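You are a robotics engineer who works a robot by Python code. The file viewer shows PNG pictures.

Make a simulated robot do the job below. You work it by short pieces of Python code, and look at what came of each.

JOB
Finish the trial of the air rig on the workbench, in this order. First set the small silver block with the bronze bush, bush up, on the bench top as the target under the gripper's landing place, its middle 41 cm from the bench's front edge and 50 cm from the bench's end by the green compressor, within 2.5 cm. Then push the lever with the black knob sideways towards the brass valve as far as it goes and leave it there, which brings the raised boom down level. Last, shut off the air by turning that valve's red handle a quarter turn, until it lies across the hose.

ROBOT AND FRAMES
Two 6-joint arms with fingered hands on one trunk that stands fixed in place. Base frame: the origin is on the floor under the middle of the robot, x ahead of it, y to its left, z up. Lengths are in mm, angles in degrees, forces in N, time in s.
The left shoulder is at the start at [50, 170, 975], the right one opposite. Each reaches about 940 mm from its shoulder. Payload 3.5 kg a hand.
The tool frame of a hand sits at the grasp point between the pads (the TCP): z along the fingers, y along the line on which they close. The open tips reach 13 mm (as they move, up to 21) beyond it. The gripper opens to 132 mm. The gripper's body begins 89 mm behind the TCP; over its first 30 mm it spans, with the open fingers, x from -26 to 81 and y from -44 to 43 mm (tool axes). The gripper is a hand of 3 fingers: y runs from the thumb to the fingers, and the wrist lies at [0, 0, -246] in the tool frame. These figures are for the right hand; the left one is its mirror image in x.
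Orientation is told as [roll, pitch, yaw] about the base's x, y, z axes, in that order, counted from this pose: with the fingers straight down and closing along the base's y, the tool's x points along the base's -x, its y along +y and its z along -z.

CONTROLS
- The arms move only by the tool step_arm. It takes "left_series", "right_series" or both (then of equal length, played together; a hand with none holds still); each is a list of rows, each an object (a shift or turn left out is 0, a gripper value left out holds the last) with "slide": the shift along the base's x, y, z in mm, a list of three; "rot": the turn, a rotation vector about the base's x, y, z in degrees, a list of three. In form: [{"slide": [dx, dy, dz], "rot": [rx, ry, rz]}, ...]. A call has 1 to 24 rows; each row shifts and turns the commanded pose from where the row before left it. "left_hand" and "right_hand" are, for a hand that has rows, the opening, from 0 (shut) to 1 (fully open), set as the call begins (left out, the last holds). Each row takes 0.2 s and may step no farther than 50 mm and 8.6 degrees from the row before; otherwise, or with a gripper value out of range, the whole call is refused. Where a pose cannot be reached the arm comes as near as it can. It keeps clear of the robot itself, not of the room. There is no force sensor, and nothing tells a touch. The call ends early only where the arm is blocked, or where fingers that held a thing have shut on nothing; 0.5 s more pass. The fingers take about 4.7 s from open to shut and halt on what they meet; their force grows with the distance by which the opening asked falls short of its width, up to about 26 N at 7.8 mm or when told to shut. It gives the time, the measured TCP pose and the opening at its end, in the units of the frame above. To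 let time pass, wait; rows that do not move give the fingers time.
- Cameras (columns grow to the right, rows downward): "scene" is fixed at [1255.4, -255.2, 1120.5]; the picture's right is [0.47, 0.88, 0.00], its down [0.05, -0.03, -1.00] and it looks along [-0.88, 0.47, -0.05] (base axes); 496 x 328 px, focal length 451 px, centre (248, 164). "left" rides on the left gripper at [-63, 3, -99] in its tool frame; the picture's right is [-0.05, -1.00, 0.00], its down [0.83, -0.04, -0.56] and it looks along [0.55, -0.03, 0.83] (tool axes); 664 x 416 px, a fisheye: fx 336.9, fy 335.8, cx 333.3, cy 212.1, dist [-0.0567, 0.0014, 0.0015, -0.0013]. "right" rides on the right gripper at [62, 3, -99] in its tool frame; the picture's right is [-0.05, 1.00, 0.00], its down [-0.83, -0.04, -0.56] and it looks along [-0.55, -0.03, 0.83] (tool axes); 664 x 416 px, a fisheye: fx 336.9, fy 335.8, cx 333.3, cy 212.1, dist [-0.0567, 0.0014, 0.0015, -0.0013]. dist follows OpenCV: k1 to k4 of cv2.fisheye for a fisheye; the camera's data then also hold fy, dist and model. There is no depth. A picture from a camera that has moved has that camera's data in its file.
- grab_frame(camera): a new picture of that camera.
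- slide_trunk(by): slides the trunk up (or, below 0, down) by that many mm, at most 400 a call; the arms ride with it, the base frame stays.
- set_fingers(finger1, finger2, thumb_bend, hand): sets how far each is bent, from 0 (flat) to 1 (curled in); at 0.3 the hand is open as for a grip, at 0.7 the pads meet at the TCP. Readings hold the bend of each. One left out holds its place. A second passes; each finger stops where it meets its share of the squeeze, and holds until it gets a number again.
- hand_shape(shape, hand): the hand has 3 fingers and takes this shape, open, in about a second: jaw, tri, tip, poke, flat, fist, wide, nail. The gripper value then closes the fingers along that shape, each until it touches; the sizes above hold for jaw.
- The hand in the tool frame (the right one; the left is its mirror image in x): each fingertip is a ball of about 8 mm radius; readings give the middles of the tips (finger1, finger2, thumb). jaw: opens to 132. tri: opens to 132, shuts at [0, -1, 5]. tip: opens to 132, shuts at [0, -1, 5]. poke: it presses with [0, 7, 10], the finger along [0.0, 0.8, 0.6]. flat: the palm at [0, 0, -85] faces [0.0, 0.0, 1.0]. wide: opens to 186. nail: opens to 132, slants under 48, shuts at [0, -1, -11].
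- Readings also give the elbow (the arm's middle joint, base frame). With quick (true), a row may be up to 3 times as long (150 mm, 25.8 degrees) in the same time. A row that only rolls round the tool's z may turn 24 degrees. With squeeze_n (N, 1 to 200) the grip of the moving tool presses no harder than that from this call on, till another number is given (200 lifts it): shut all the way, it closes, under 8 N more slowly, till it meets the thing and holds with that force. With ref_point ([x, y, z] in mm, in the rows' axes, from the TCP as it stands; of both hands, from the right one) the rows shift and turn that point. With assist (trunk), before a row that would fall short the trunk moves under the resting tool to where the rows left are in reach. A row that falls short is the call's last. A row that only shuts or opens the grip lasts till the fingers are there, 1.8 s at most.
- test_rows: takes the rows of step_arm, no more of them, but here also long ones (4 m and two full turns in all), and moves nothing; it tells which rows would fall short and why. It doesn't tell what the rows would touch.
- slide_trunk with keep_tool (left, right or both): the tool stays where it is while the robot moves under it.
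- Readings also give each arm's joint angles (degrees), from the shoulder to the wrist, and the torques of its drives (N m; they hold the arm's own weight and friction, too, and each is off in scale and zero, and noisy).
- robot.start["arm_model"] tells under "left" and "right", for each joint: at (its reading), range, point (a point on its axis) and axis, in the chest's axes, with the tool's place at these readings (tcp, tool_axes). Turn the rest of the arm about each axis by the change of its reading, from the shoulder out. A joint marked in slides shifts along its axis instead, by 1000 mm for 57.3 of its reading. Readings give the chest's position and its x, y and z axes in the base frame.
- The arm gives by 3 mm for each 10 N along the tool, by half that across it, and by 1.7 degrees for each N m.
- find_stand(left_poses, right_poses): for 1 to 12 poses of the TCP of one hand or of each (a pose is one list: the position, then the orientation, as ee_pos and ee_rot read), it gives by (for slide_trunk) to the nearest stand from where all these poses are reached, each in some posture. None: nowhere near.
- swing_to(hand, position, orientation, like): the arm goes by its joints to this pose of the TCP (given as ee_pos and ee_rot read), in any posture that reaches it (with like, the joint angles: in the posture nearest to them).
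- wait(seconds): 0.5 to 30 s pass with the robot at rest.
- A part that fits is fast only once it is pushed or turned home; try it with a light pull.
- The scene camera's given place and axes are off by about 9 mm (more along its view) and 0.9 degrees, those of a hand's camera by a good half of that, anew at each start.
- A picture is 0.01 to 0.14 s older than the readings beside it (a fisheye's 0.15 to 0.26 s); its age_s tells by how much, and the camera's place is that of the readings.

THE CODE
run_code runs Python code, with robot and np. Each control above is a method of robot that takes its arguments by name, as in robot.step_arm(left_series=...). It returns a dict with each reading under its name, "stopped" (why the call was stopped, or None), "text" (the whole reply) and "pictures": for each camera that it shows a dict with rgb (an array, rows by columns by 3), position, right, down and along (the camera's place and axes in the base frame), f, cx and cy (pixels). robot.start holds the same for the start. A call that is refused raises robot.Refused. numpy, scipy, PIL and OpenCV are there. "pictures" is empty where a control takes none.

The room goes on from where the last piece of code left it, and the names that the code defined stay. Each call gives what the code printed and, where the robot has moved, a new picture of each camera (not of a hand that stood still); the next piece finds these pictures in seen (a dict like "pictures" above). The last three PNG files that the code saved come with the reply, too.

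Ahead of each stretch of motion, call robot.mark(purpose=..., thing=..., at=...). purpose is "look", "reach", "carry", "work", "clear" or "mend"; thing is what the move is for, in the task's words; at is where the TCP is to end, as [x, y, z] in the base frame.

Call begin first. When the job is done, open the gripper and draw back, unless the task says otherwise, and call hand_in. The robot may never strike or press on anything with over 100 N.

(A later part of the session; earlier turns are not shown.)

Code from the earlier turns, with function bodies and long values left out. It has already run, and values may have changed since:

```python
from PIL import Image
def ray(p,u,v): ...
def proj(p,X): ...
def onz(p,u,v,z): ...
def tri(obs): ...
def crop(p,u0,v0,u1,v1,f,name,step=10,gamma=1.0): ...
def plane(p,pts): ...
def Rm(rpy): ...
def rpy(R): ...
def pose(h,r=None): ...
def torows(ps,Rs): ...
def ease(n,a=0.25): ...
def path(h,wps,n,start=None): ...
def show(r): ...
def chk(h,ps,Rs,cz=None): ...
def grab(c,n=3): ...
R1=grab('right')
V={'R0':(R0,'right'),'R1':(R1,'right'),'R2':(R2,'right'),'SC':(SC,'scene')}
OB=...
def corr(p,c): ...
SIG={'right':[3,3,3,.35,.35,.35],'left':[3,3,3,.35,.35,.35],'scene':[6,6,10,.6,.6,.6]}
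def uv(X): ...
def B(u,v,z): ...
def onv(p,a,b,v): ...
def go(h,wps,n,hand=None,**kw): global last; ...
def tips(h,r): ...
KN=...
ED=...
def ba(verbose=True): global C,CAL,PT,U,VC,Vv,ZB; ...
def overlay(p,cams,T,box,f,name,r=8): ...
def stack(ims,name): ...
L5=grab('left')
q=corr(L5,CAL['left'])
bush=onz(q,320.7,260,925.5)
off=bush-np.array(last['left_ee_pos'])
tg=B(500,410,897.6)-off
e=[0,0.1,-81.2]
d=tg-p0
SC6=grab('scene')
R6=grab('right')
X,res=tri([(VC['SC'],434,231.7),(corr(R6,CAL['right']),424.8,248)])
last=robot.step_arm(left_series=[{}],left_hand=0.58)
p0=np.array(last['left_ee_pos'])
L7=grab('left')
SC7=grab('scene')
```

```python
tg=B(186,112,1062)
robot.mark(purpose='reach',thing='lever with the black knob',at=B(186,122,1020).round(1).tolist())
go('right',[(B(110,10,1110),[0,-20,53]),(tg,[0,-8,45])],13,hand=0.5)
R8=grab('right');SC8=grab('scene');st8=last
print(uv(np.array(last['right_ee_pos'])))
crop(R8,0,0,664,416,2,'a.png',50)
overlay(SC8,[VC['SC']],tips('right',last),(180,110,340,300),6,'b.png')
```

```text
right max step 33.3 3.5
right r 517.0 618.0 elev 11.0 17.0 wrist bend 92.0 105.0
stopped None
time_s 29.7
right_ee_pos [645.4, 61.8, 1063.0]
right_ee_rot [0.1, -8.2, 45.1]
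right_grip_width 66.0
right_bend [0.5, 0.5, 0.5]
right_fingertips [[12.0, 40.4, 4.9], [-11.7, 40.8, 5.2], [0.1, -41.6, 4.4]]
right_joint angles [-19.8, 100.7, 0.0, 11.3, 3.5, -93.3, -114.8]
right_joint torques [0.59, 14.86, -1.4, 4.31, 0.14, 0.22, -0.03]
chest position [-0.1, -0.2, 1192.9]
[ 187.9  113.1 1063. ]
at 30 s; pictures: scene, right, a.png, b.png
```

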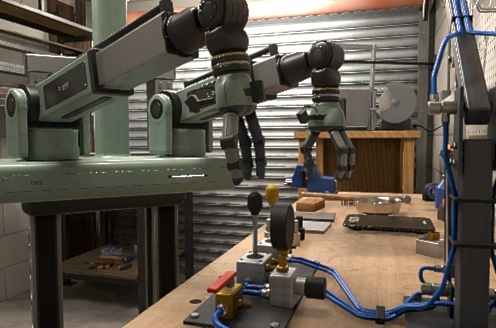

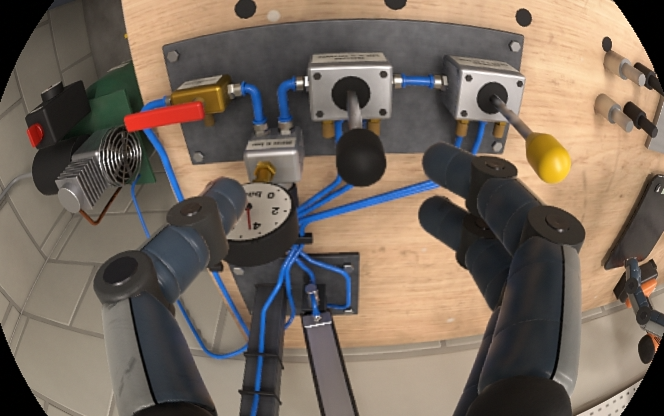

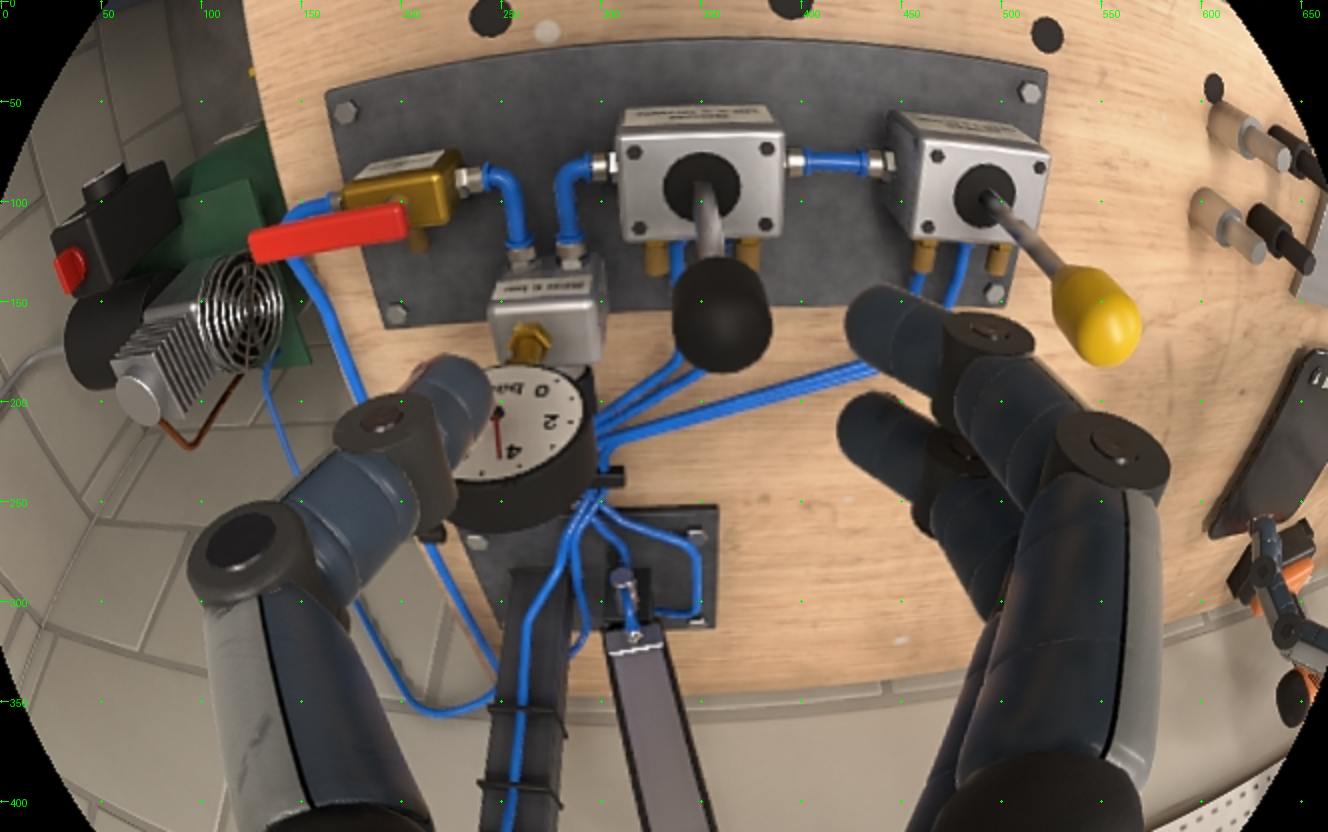

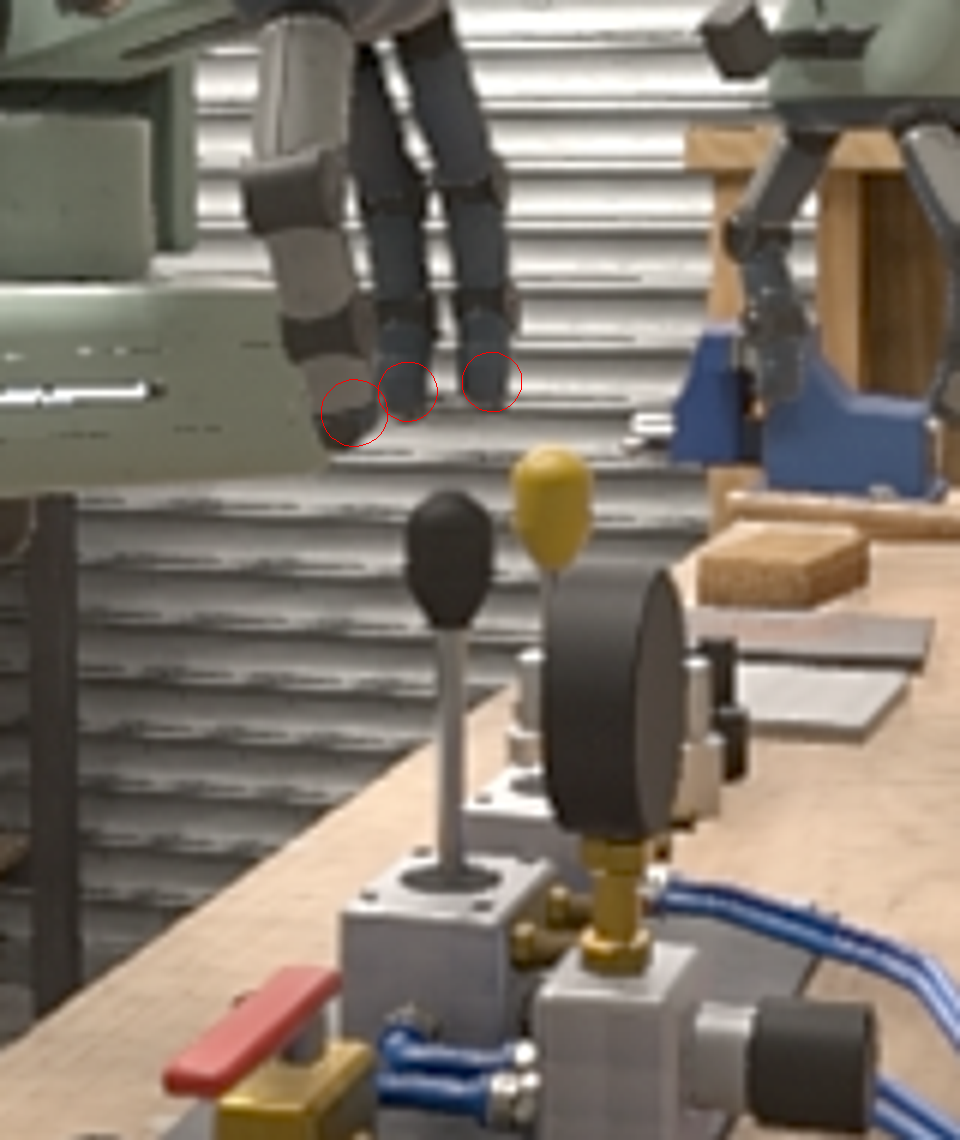

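```python
crop(R8,110,0,270,170,7,'a.png')
crop(R8,290,0,580,200,5,'b.png')
im=Image.fromarray(R1['rgb'][280:335,235:325][::-1,::-1]).resize((90*14,55*14),Image.LANCZOS);im.save('c.png')
```

```text
at 30 s; pictures: a.png, b.png, c.png
```

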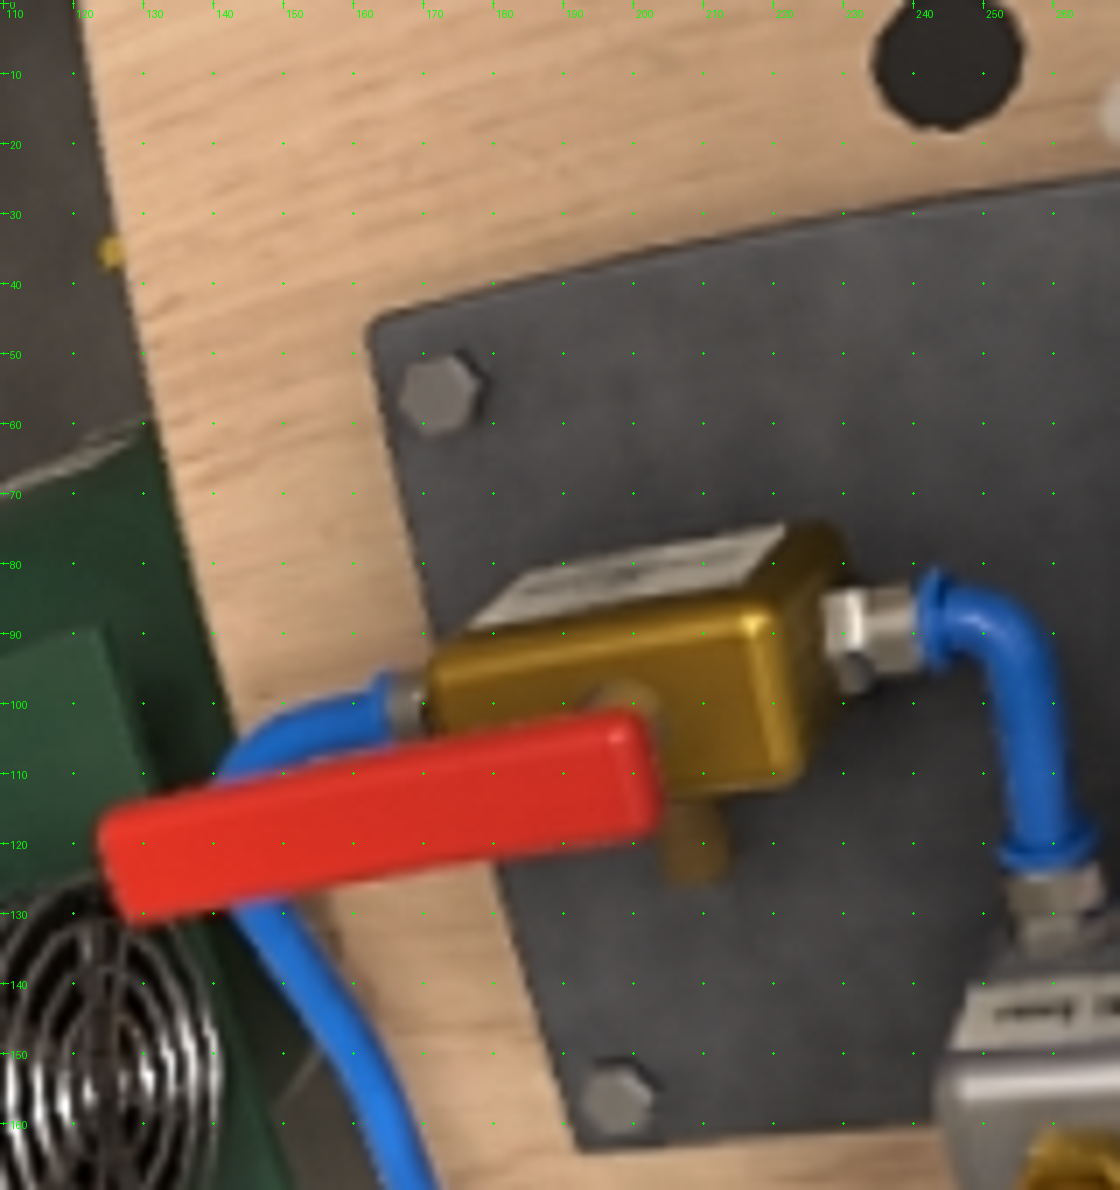

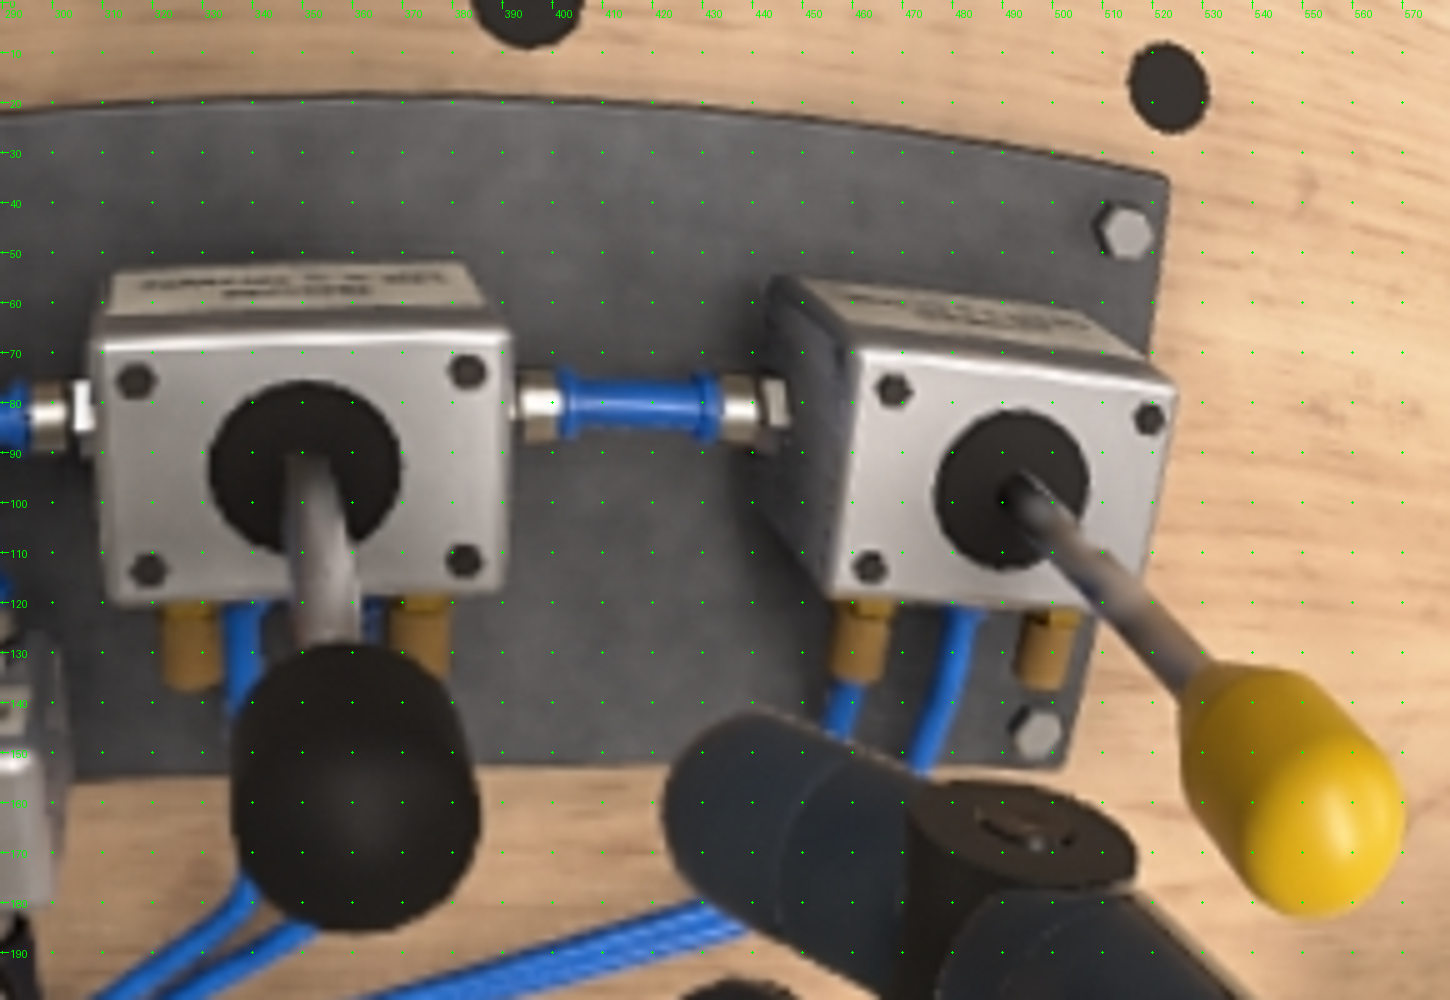

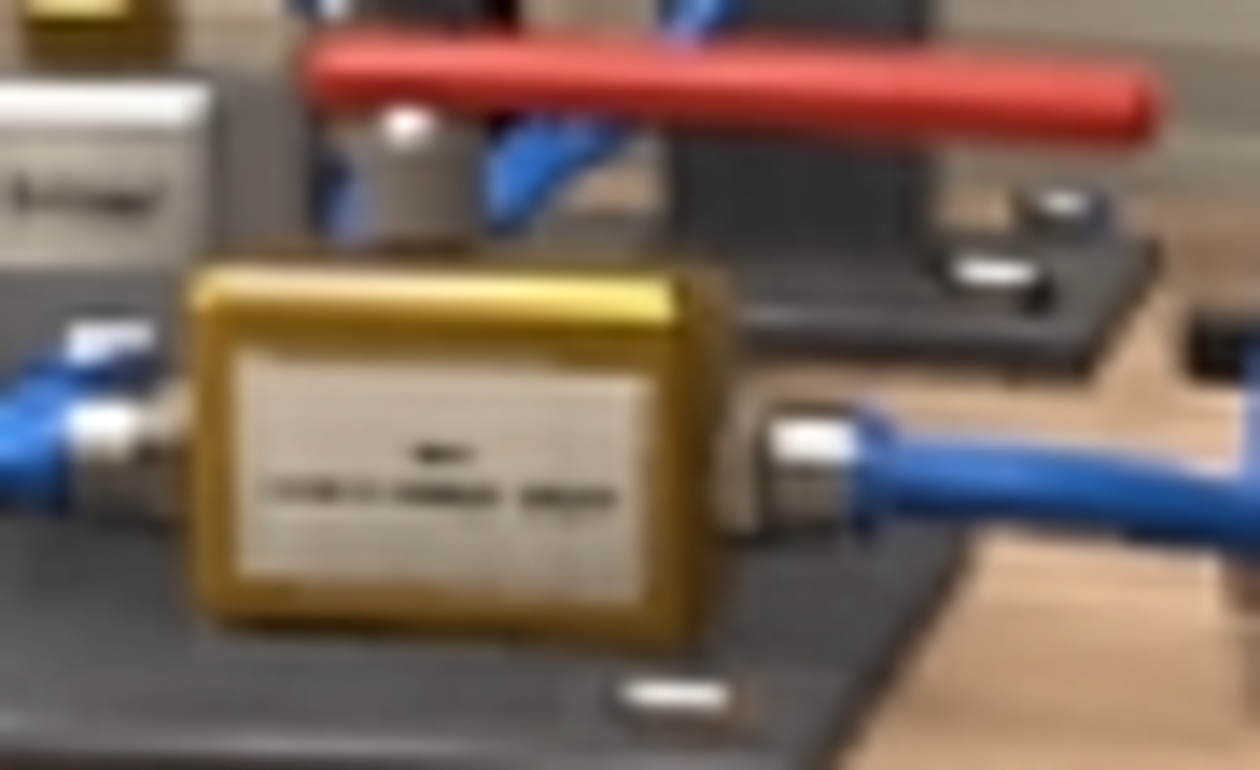

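```python
V['R8']=(R8,'right')
for n,q in {'h1':(245,7.7),'h3':(523.5,17),'pc':(161.7,45.3),'pc2':(523.7,35),'bolt':(172,56),'bb':(350.5,93),'bk':(361,158),'yk':(550,161),'redtip':(126,124),'redtail':(203,109)}.items(): OB[n]['R8']=q
T=tips('right',st8)
KN=KN[:6]+[('SC',T[0],(247.2,175),1.0),('SC',T[1],(260.3,173.3),1.0),('SC',T[2],(237.5,179.3),1.0),('R8',T[0],(441,162),4),('R8',T[1],(436,213.5),4),('R8',T[2],(226,197),4)]
ED=ED[:16]+[('R8',q,'u') for q in [(121,0),(129.7,50),(142.5,100)]]
SIG['left']=[4,4,7,.5,.5,.5];SIG['right']=[4,4,7,.5,.5,.5]
ba()
q=VC['R8']
zt=PT['redtip'][2]+2
print('handle',uv(np.array([onz(q,*p,zt) for p in [(123,116),(127.5,132.5),(202,119),(199.5,101.5)]])))
print('valve top',uv(np.array([onz(q,*p,921) for p in [(170,93),(219,86.5),(223.5,112)]])),'stem base',uv(onz(q,198.5,103.5,921)))
print('block',uv(np.array([637,492,900])))
```

```text
bench [698.17, -149.99, 881.31, 134.95] [1.57, 1.29, 0.97, 0.2] edge res [-0.  -0.  -0.2 -0.1  0.1  0.5 -1.3 -0.9 -0.2 -0.1  1.2 -0.2  1.1  1.8
  1.5 -0.  -1.  -0.7 -1. ]
right [-0.35, 1.78, -2.18, 0.29, 0.21, -0.2]
left [4.34, -1.61, -11.22, 1.29, 0.29, -0.05]
scene [-0.56, -1.39, 0.03, -0.57, -0.48, 0.19]
h1 [652.5 -25.7 881.4] [120.3  55.5 881.4] {'R1': [-0.0, -0.1], 'R2': [-0.2, -0.3], 'SC': [0.2, 0.0], 'R8': [0.1, -0.0]}
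h2 [567.9  58.5 881.4] [239.6  55.2 881.4] {'R1': [-0.2, -0.1], 'R2': [-0.2, -0.3], 'R0': [0.2, -0.1]}
h3 [482.6 143.7 881.4] [360.1  55.  881.4] {'R1': [-0.1, -0.1], 'R2': [-0.0, -0.2], 'R8': [0.1, 0.0]}
bk [ 643.1   78.3 1019.3] [ 200.5  122.3 1019.3] {'R1': [0.1, 0.1], 'R2': [0.3, -0.2], 'SC': [0.1, -0.1], 'R8': [-0.1, 0.0]}
yk [ 565.4  156.6 1020. ] [ 310.8  122.7 1020. ] {'R1': [-0.1, 0.1], 'R2': [0.1, 0.3], 'SC': [0.7, -0.2], 'R8': [-0.1, -0.3]}
bb [642.9  77.8 932.1] [200.3 121.8 932.1] {'R2': [0.1, 0.1], 'SC': [-0.0, -0.0], 'R0': [-0.5, 0.3], 'R1': [-0.1, -0.4], 'R8': [0.4, 0.1]}
gauge [725.7  61.2 996. ] [130.  168.6 996. ] {'R1': [0.2, -0.0], 'R2': [-0.2, 0.0]}
pc [720.8 -69.1 886. ] [ 41.3  73.1 886. ] {'R1': [0.1, 0.4], 'R2': [-0.0, -0.0], 'SC': [-0.4, 0.4], 'R8': [0.2, 0.1]}
pc2 [495.8 155.4 886.1] [359.1  72.5 886.1] {'R1': [0.5, 0.1], 'R2': [-0.0, -0.0], 'R8': [-0.2, 0.1]}
bolt [721.  -53.4 891.4] [ 52.3  84.4 891.4] {'R1': [-0.4, 0.5], 'R2': [0.2, -0.1], 'SC': [0.2, 0.2], 'R8': [0.1, -0.2]}
ct [ 698.2 -148.3  879.8] [  1.1   1.2 879.8] {'R1': [-0.4, -0.0], 'R2': [0.6, 0.1]}
cb [ 699.6 -147.   832.3] [  1.1   3.1 832.3] {'R1': [0.4, -0.4], 'R2': [-0.3, 0.2], 'R0': [-0.1, 0.3]}
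redtip [772.3 -50.8 938.6] [ 17.8 122.6 938.6] {'R1': [0.0, 0.4], 'R2': [0.1, 0.6], 'SC': [-0.0, 0.8], 'R8': [-0.0, -0.2]}
redtail [719.1   1.4 938.5] [ 92.4 121.7 938.5] {'R1': [-0.2, -0.1], 'R2': [-0.7, -0.0], 'SC': [0.2, -0.5], 'R8': [0.3, -0.2]}
stem [726.1  -4.7 927.8] [ 83.  122.4 927.8] {'R1': [0.0, -1.1], 'R2': [-0.2, 0.1], 'SC': [0.0, -1.0]}
bt1 [475.  353.5 910.2] [514.  197.8 910.2] {'L3': [0.1, -0.4], 'SC': [0.0, -0.2], 'L4': [-0.1, 0.2]}
bt2 [426.6 345.9 909.2] [542.8 158.3 909.2] {'L3': [0.1, -0.7], 'SC': [-0.1, -0.3], 'L4': [-0.1, 0.3]}
bt3 [467.8 401.4 909.8] [553.  226.6 909.8] {'L3': [0.2, -0.2], 'SC': [0.0, -0.0], 'L4': [-0.1, 0.1]}
bb1 [475.5 353.2 881.5] [513.4 198.  881.5] {'L3': [0.0, 0.3], 'SC': [-0.0, 0.3], 'R2': [-0.2, -0.6], 'L4': [0.0, -0.1]}
bb2 [427.4 345.7 881.3] [542.1 158.6 881.3] {'L3': [-1.0, -0.2], 'SC': [-0.0, -0.2], 'L4': [0.4, 0.1]}
bush [447.4 373.9 925.6] [548.  192.7 925.6] {'L3': [-0.4, 0.3], 'SC': [0.0, 0.1], 'L4': [0.2, -0.1]}
pinS [442.5 286.4 936.5] [489.5 127.4 936.5] {'L3': [-0.1, 0.1], 'SC': [-0.6, 0.0]}
pinB [399.9 328.4 935.6] [549.2 126.9 935.6] {'L3': [0.3, -0.2], 'SC': [0.2, -0.6], 'L4': [-0.2, 0.1]}
bt4 [418.6 395.2 907.2] [583.4 187.3 907.2] {'L3': [0.1, 0.3], 'L4': [-0.1, -0.2]}
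h5 [314.7 312.1 881.3] [598.   55.1 881.3] {'L3': [0.0, 0.3], 'L4': [0.0, -0.2]}
[[-1.0, -0.0], [-1.8, 0.3], [0.2, 0.4], [-0.7, -1.2], [-1.2, 0.5], [5.0, 0.3], [-0.5, 0.3], [0.4, 0.4], [0.1, -0.3], [0.4, 0.1], [-0.5, 1.6], [0.3, 2.0]]
handle [[ 19.  114.3 940.6]
 [ 17.9 129.9 940.6]
 [ 90.4 129.1 940.6]
 [ 91.7 114.6 940.6]]
valve top [[ 58.3 109.9 921. ]
 [101.7 111.6 921. ]
 [101.2 133.9 921. ]] stem base [ 81.5 123.4 921. ]
block [497.5 410.3 900. ]
at 30 s; pictures: none, as the robot has not moved
```

```python
eL=[0,-8,45]
robot.mark(purpose='reach',thing='lever with the black knob',at=B(183,121.5,1022).round(1).tolist())
go('right',[(B(186,120,1040),eL),(B(183,121.5,1022),eL)],5)
print(uv(np.array(tips('right',last))))
robot.mark(purpose='work',thing='lever with the black knob',at=B(142,121.5,1018).round(1).tolist())
go('right',[(B(165,121.5,1022),eL),(B(142,121.5,1018),eL)],8)
print(uv(np.array(last['right_ee_pos'])),uv(np.array(tips('right',last))))
R9=grab('right',1);SC9=grab('scene',1);st9=last
crop(R9,180,0,520,280,4,'a.png')
crop(SC9,180,150,320,300,7,'b.png')
```

```text
right max step 10.4 0.1
right r 618.0 622.0 elev 7.0 11.0 wrist bend 89.0 93.0
stopped None
time_s 31.3
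right_ee_pos [655.0, 64.4, 1021.7]
right_ee_rot [0.2, -8.2, 45.1]
right_grip_width 66.0
right_bend [0.5, 0.5, 0.5]
right_fingertips [[12.0, 40.4, 4.9], [-11.7, 40.8, 5.2], [0.1, -41.6, 4.4]]
right_joint angles [-19.7, 96.8, 0.0, 11.5, 3.5, -89.4, -115.2]
right_joint torques [0.09, 14.45, -1.52, 2.94, 0.06, 0.25, 0.03]
chest position [-0.2, -0.2, 1192.9]
[[ 222.6  109.6 1015.3]
 [ 223.1  133.1 1018.4]
 [ 140.6  121.6 1017.2]]
right max step 6.2 0.1
right r 621.0 640.0 elev 6.0 7.0 wrist bend 89.0 89.0
stopped None
time_s 33.5
right_ee_pos [684.4, 34.2, 1017.8]
right_ee_rot [0.0, -7.6, 45.2]
right_grip_width 66.7
right_bend [0.5, 0.5, 0.5]
right_fingertips [[12.5, 41.7, 5.7], [-11.7, 40.8, 5.2], [0.1, -41.6, 4.4]]
right_joint angles [-16.6, 96.2, 0.0, 12.6, 3.6, -89.5, -118.3]
right_joint torques [0.17, 15.64, -1.49, 3.02, 0.07, 0.17, 0.04]
chest position [-0.1, -0.2, 1192.9]
[ 140.1  120.4 1017.8] [[ 181.7  108.6 1010.5]
 [ 180.9  132.5 1014.2]
 [  98.5  121.1 1013.4]]
at 34 s; pictures: scene, right, a.png, b.png
```

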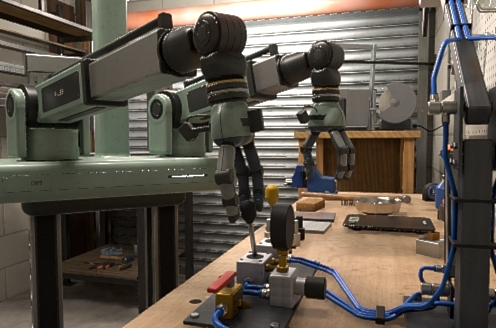

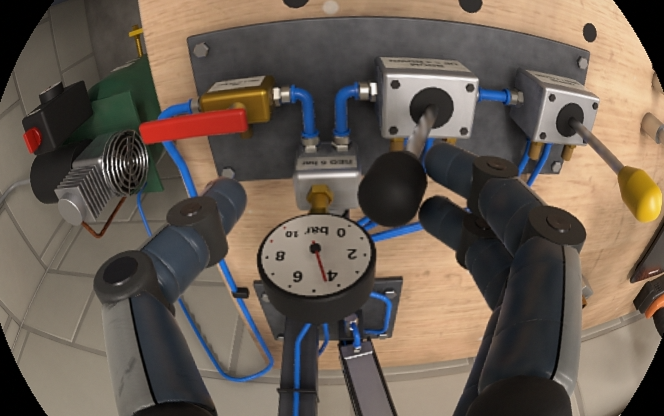

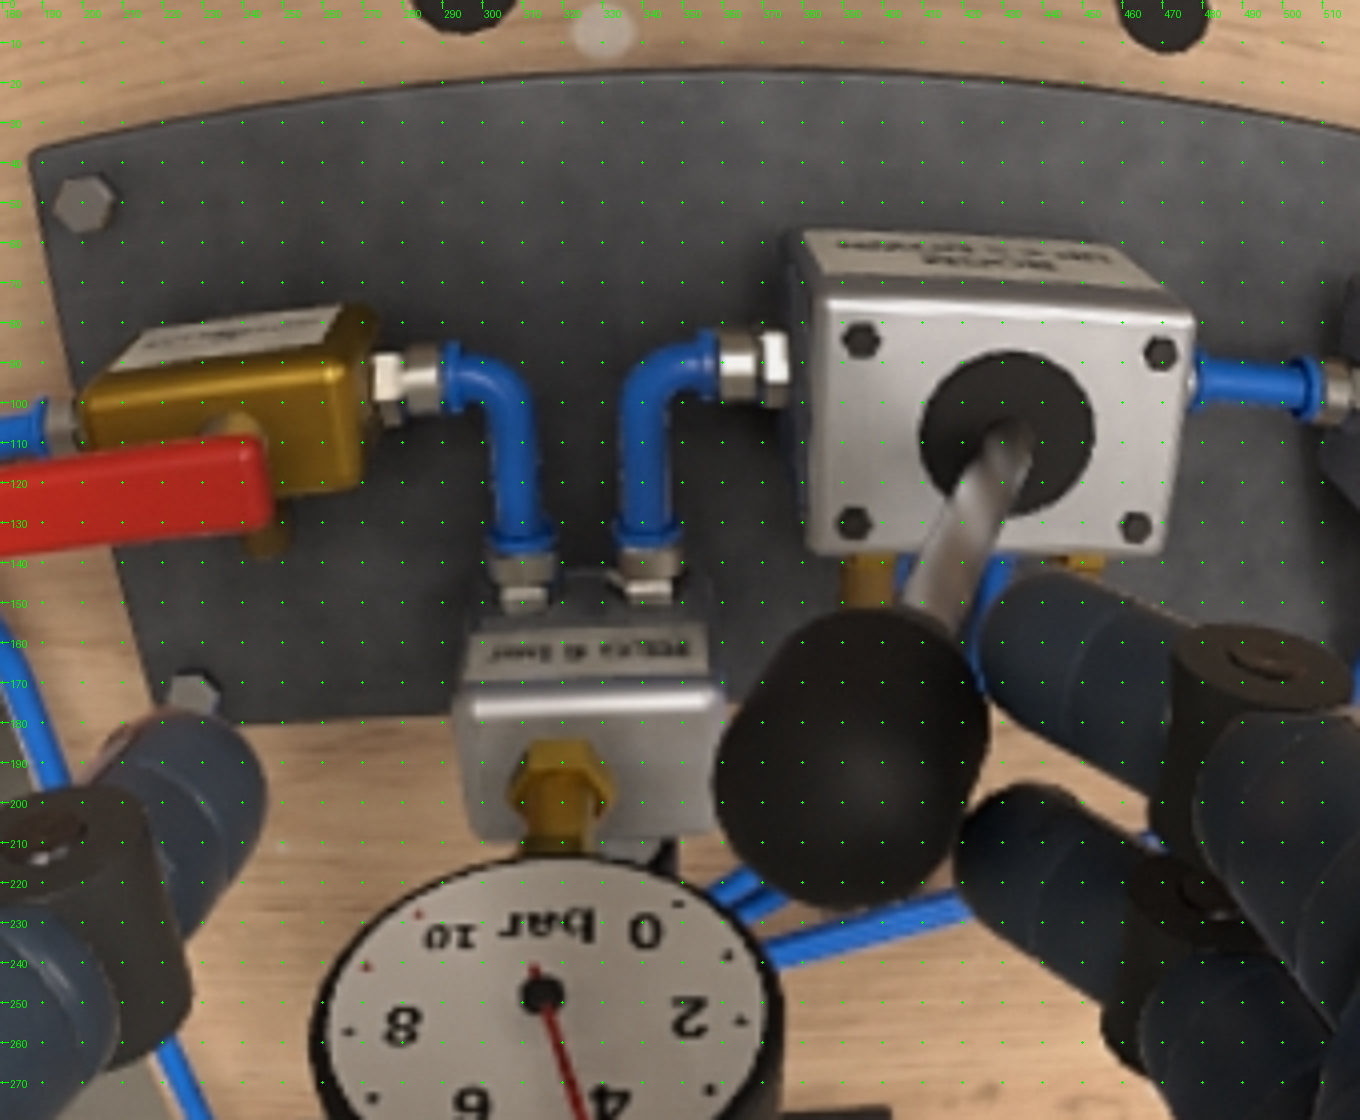

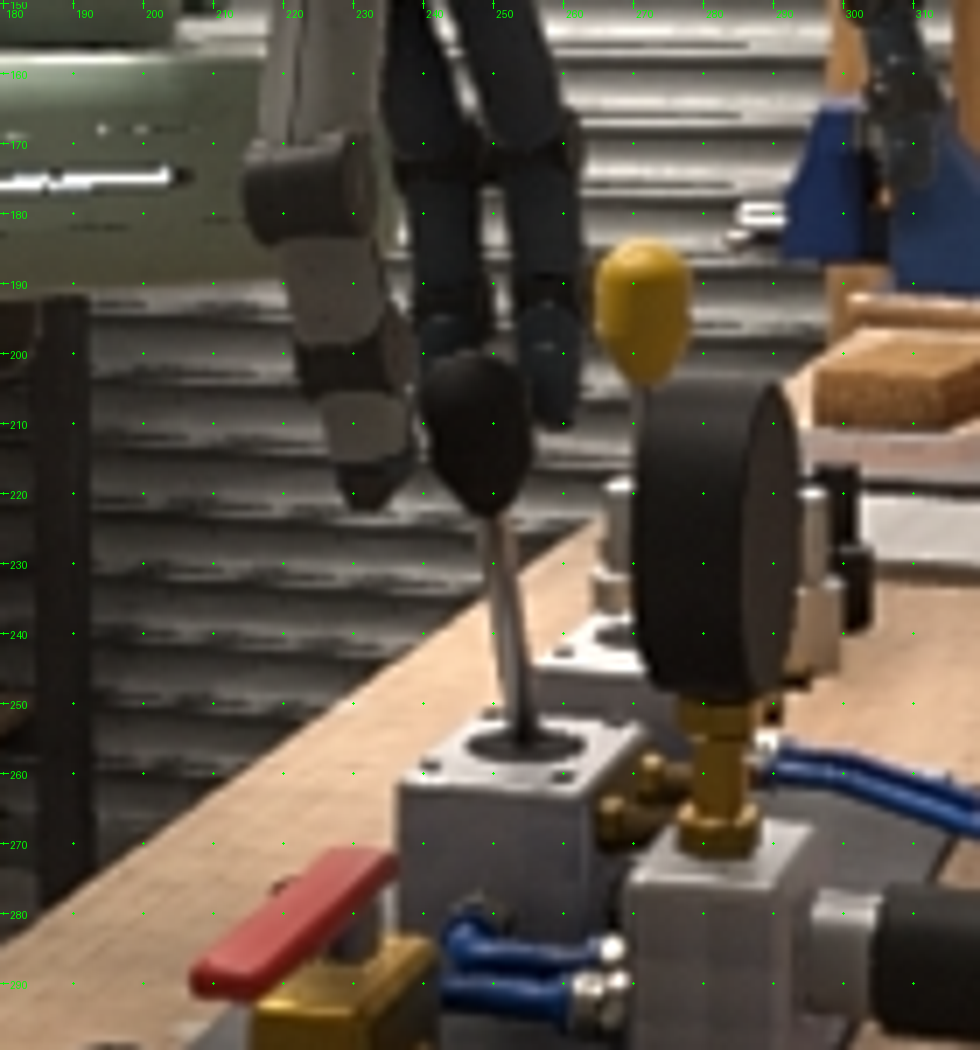

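```python
X,res=tri([(corr(R9,CAL['right']),392.5,189),(VC['SC'],247.5,210)]);print('knob',uv(X),res)
robot.mark(purpose='work',thing='lever with the black knob',at=B(131,121,1015).round(1).tolist())
go('right',[(B(131,121,1015),last['right_ee_rot'])],4)
print(uv(np.array(last['right_ee_pos'])),uv(np.array(tips('right',last))))
R10=grab('right',1);SC10=grab('scene',1);st10=last
crop(R10,180,0,520,280,4,'a.png')
crop(SC10,180,150,320,300,7,'b.png')
```

```text
knob [ 163.7  121.9 1010.7] [array([0.2, 0.5]), array([-0.1,  0.1])]
right max step 2.9 0.0
right r 641.0 646.0 elev 6.0 6.0 wrist bend 89.0 89.0
stopped None
time_s 35.1
right_ee_pos [689.2, 31.2, 1016.3]
right_ee_rot [0.0, -7.7, 45.0]
right_grip_width 69.6
right_bend [0.48, 0.48, 0.5]
right_fingertips [[12.2, 43.8, 4.6], [-12.1, 42.7, 5.4], [0.1, -41.6, 4.4]]
right_joint angles [-16.0, 96.0, 0.0, 12.9, 3.8, -89.3, -118.8]
right_joint torques [2.7, 14.65, -1.39, 5.79, -1.16, 0.96, 0.02]
chest position [0.3, 1.0, 1193.2]
[ 134.6  121.7 1016.3] [[ 178.4  110.2 1010.1]
 [ 177.3  134.4 1012.6]
 [  93.   122.2 1011.9]]
at 35 s; pictures: scene, right, a.png, b.png
```

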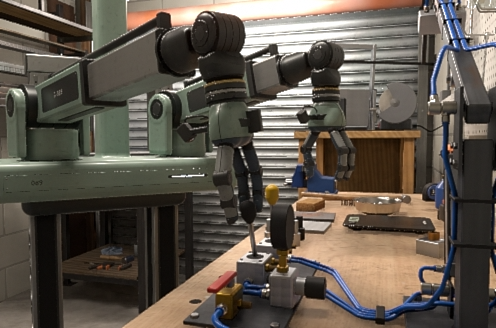

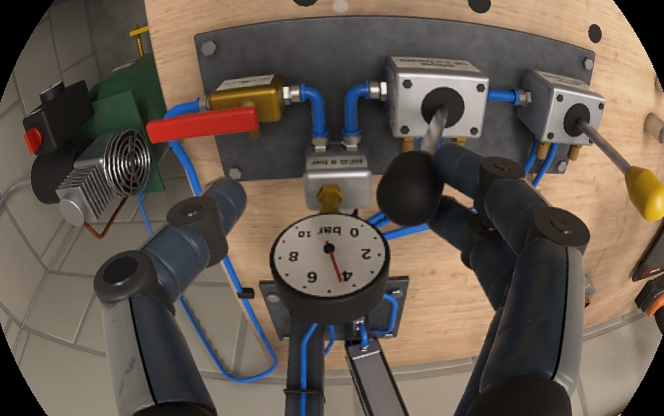

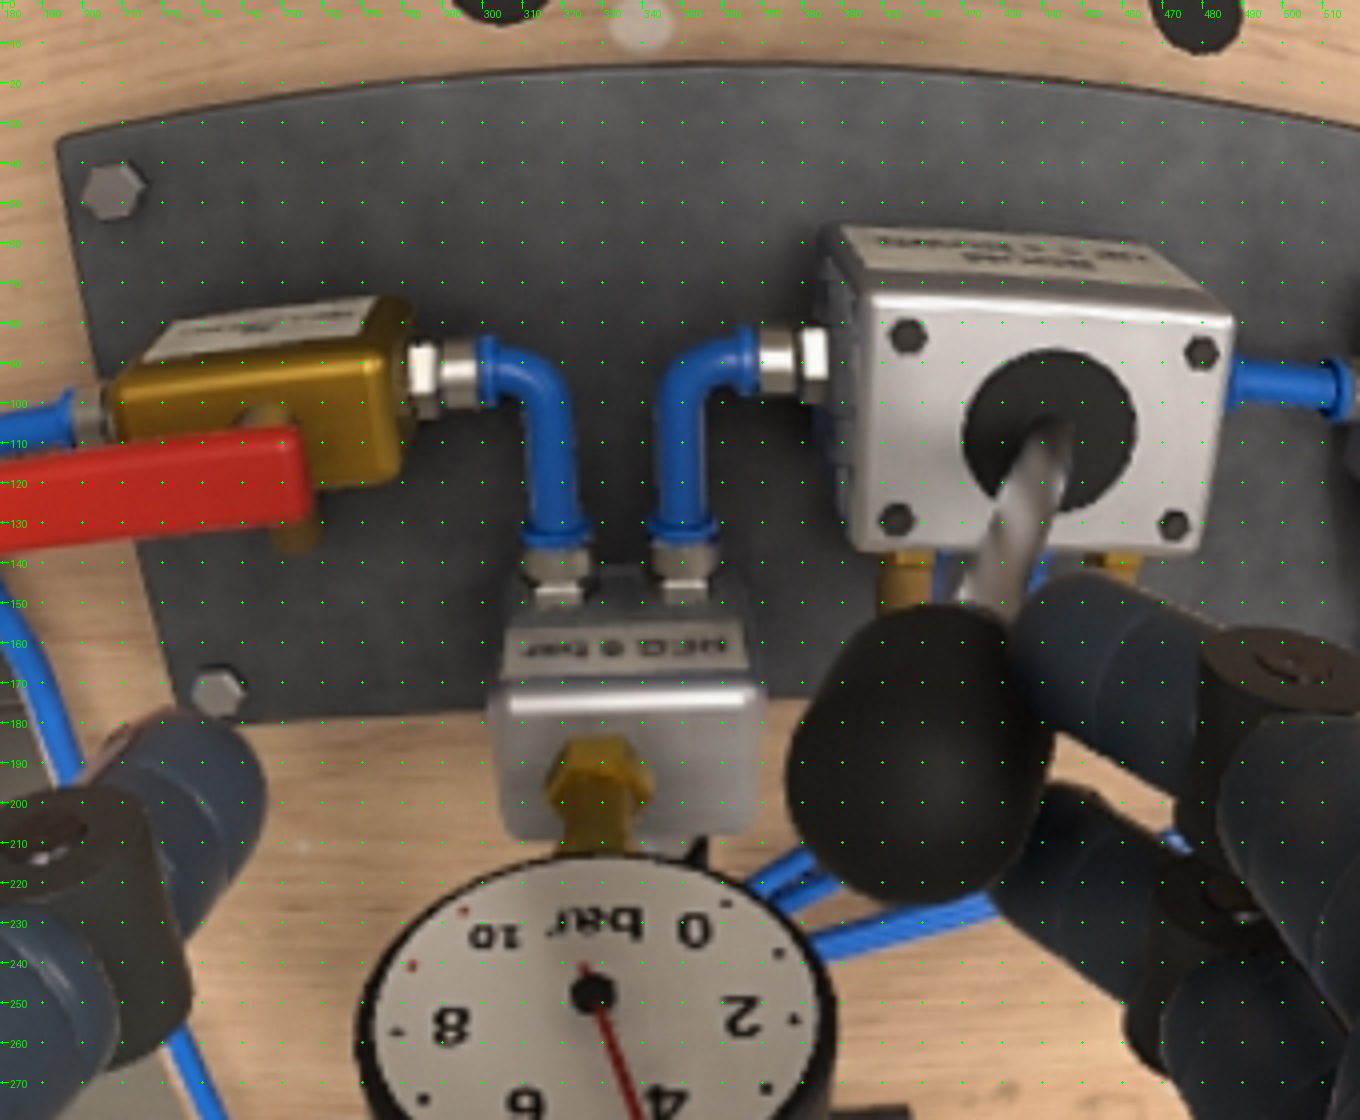

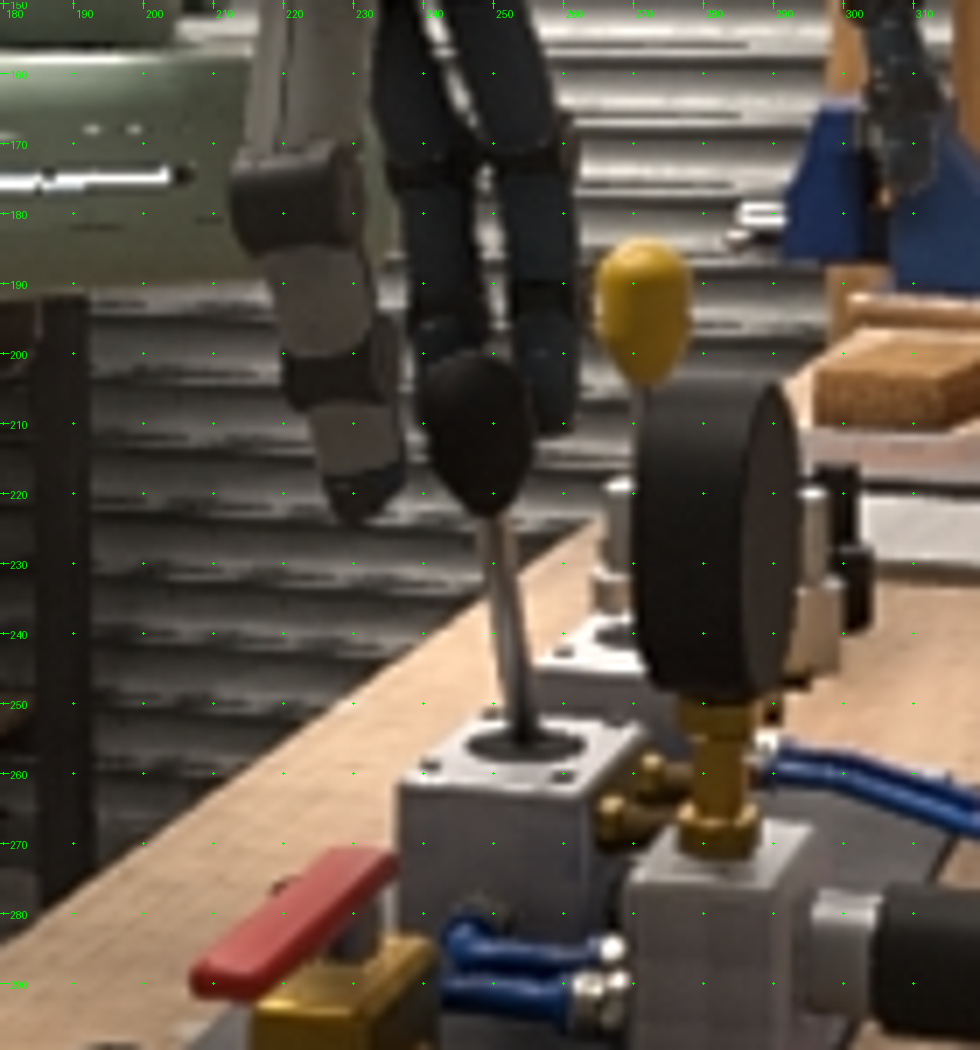

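```python
eV=[9,0,-45]
robot.mark(purpose='clear',thing='lever with the black knob',at=B(146,117,1058).round(1).tolist())
go('right',[(B(146,121,1026),eL),(B(146,117,1058),eL)],5)
robot.mark(purpose='reach',thing="brass valve's red handle",at=B(37,122.3,942).round(1).tolist())
go('right',[(B(75,108,1052),[5,-3,-8]),(B(40,113,1010),[9,0,-41]),(B(37,118,972),eV)],16,hand=0.33)
print(uv(np.array(last['right_ee_pos'])),uv(np.array(tips('right',last))))
R11=grab('right');SC11=grab('scene');st11=last
crop(R11,0,0,664,416,2,'a.png',50)
crop(SC11,160,0,496,328,4,'b.png',20)
```

```text
right max step 12.2 0.2
right r 638.0 645.0 elev 6.0 10.0 wrist bend 89.0 93.0
stopped None
time_s 37.0
right_ee_pos [678.9, 34.4, 1058.4]
right_ee_rot [-0.3, -7.7, 44.8]
right_grip_width 66.0
right_bend [0.5, 0.5, 0.5]
right_fingertips [[12.4, 39.3, 4.7], [-11.5, 41.3, 4.9], [0.2, -42.7, 4.5]]
right_joint angles [-16.7, 99.8, 0.0, 12.6, 3.3, -92.7, -117.7]
right_joint torques [0.29, 15.58, -1.6, 4.5, 0.07, 0.11, 0.03]
chest position [1.0, 0.6, 1193.1]
right max step 22.0 7.7
right r 641.0 686.0 elev 2.0 10.0 wrist bend 85.0 95.0
stopped None
time_s 40.7
right_ee_pos [756.6, -41.0, 970.6]
right_ee_rot [9.0, -0.2, -45.0]
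right_grip_width 42.4
right_bend [0.57, 0.57, 0.57]
right_fingertips [[11.7, 29.3, 5.0], [-12.1, 29.5, 4.9], [0.2, -30.9, 4.2]]
right_joint angles [-8.5, 91.7, 0.0, 15.3, 5.2, -84.4, -36.5]
right_joint torques [0.51, 16.17, -1.51, 0.82, 0.1, 0.28, 0.03]
chest position [1.1, 0.5, 1193.1]
[ 35.8 118.4 970.6] [[ 47.6 148.1 970.2]
 [ 23.8 148.3 970.4]
 [ 36.   88.5 961.6]]
at 41 s; pictures: scene, right, a.png, b.png
```

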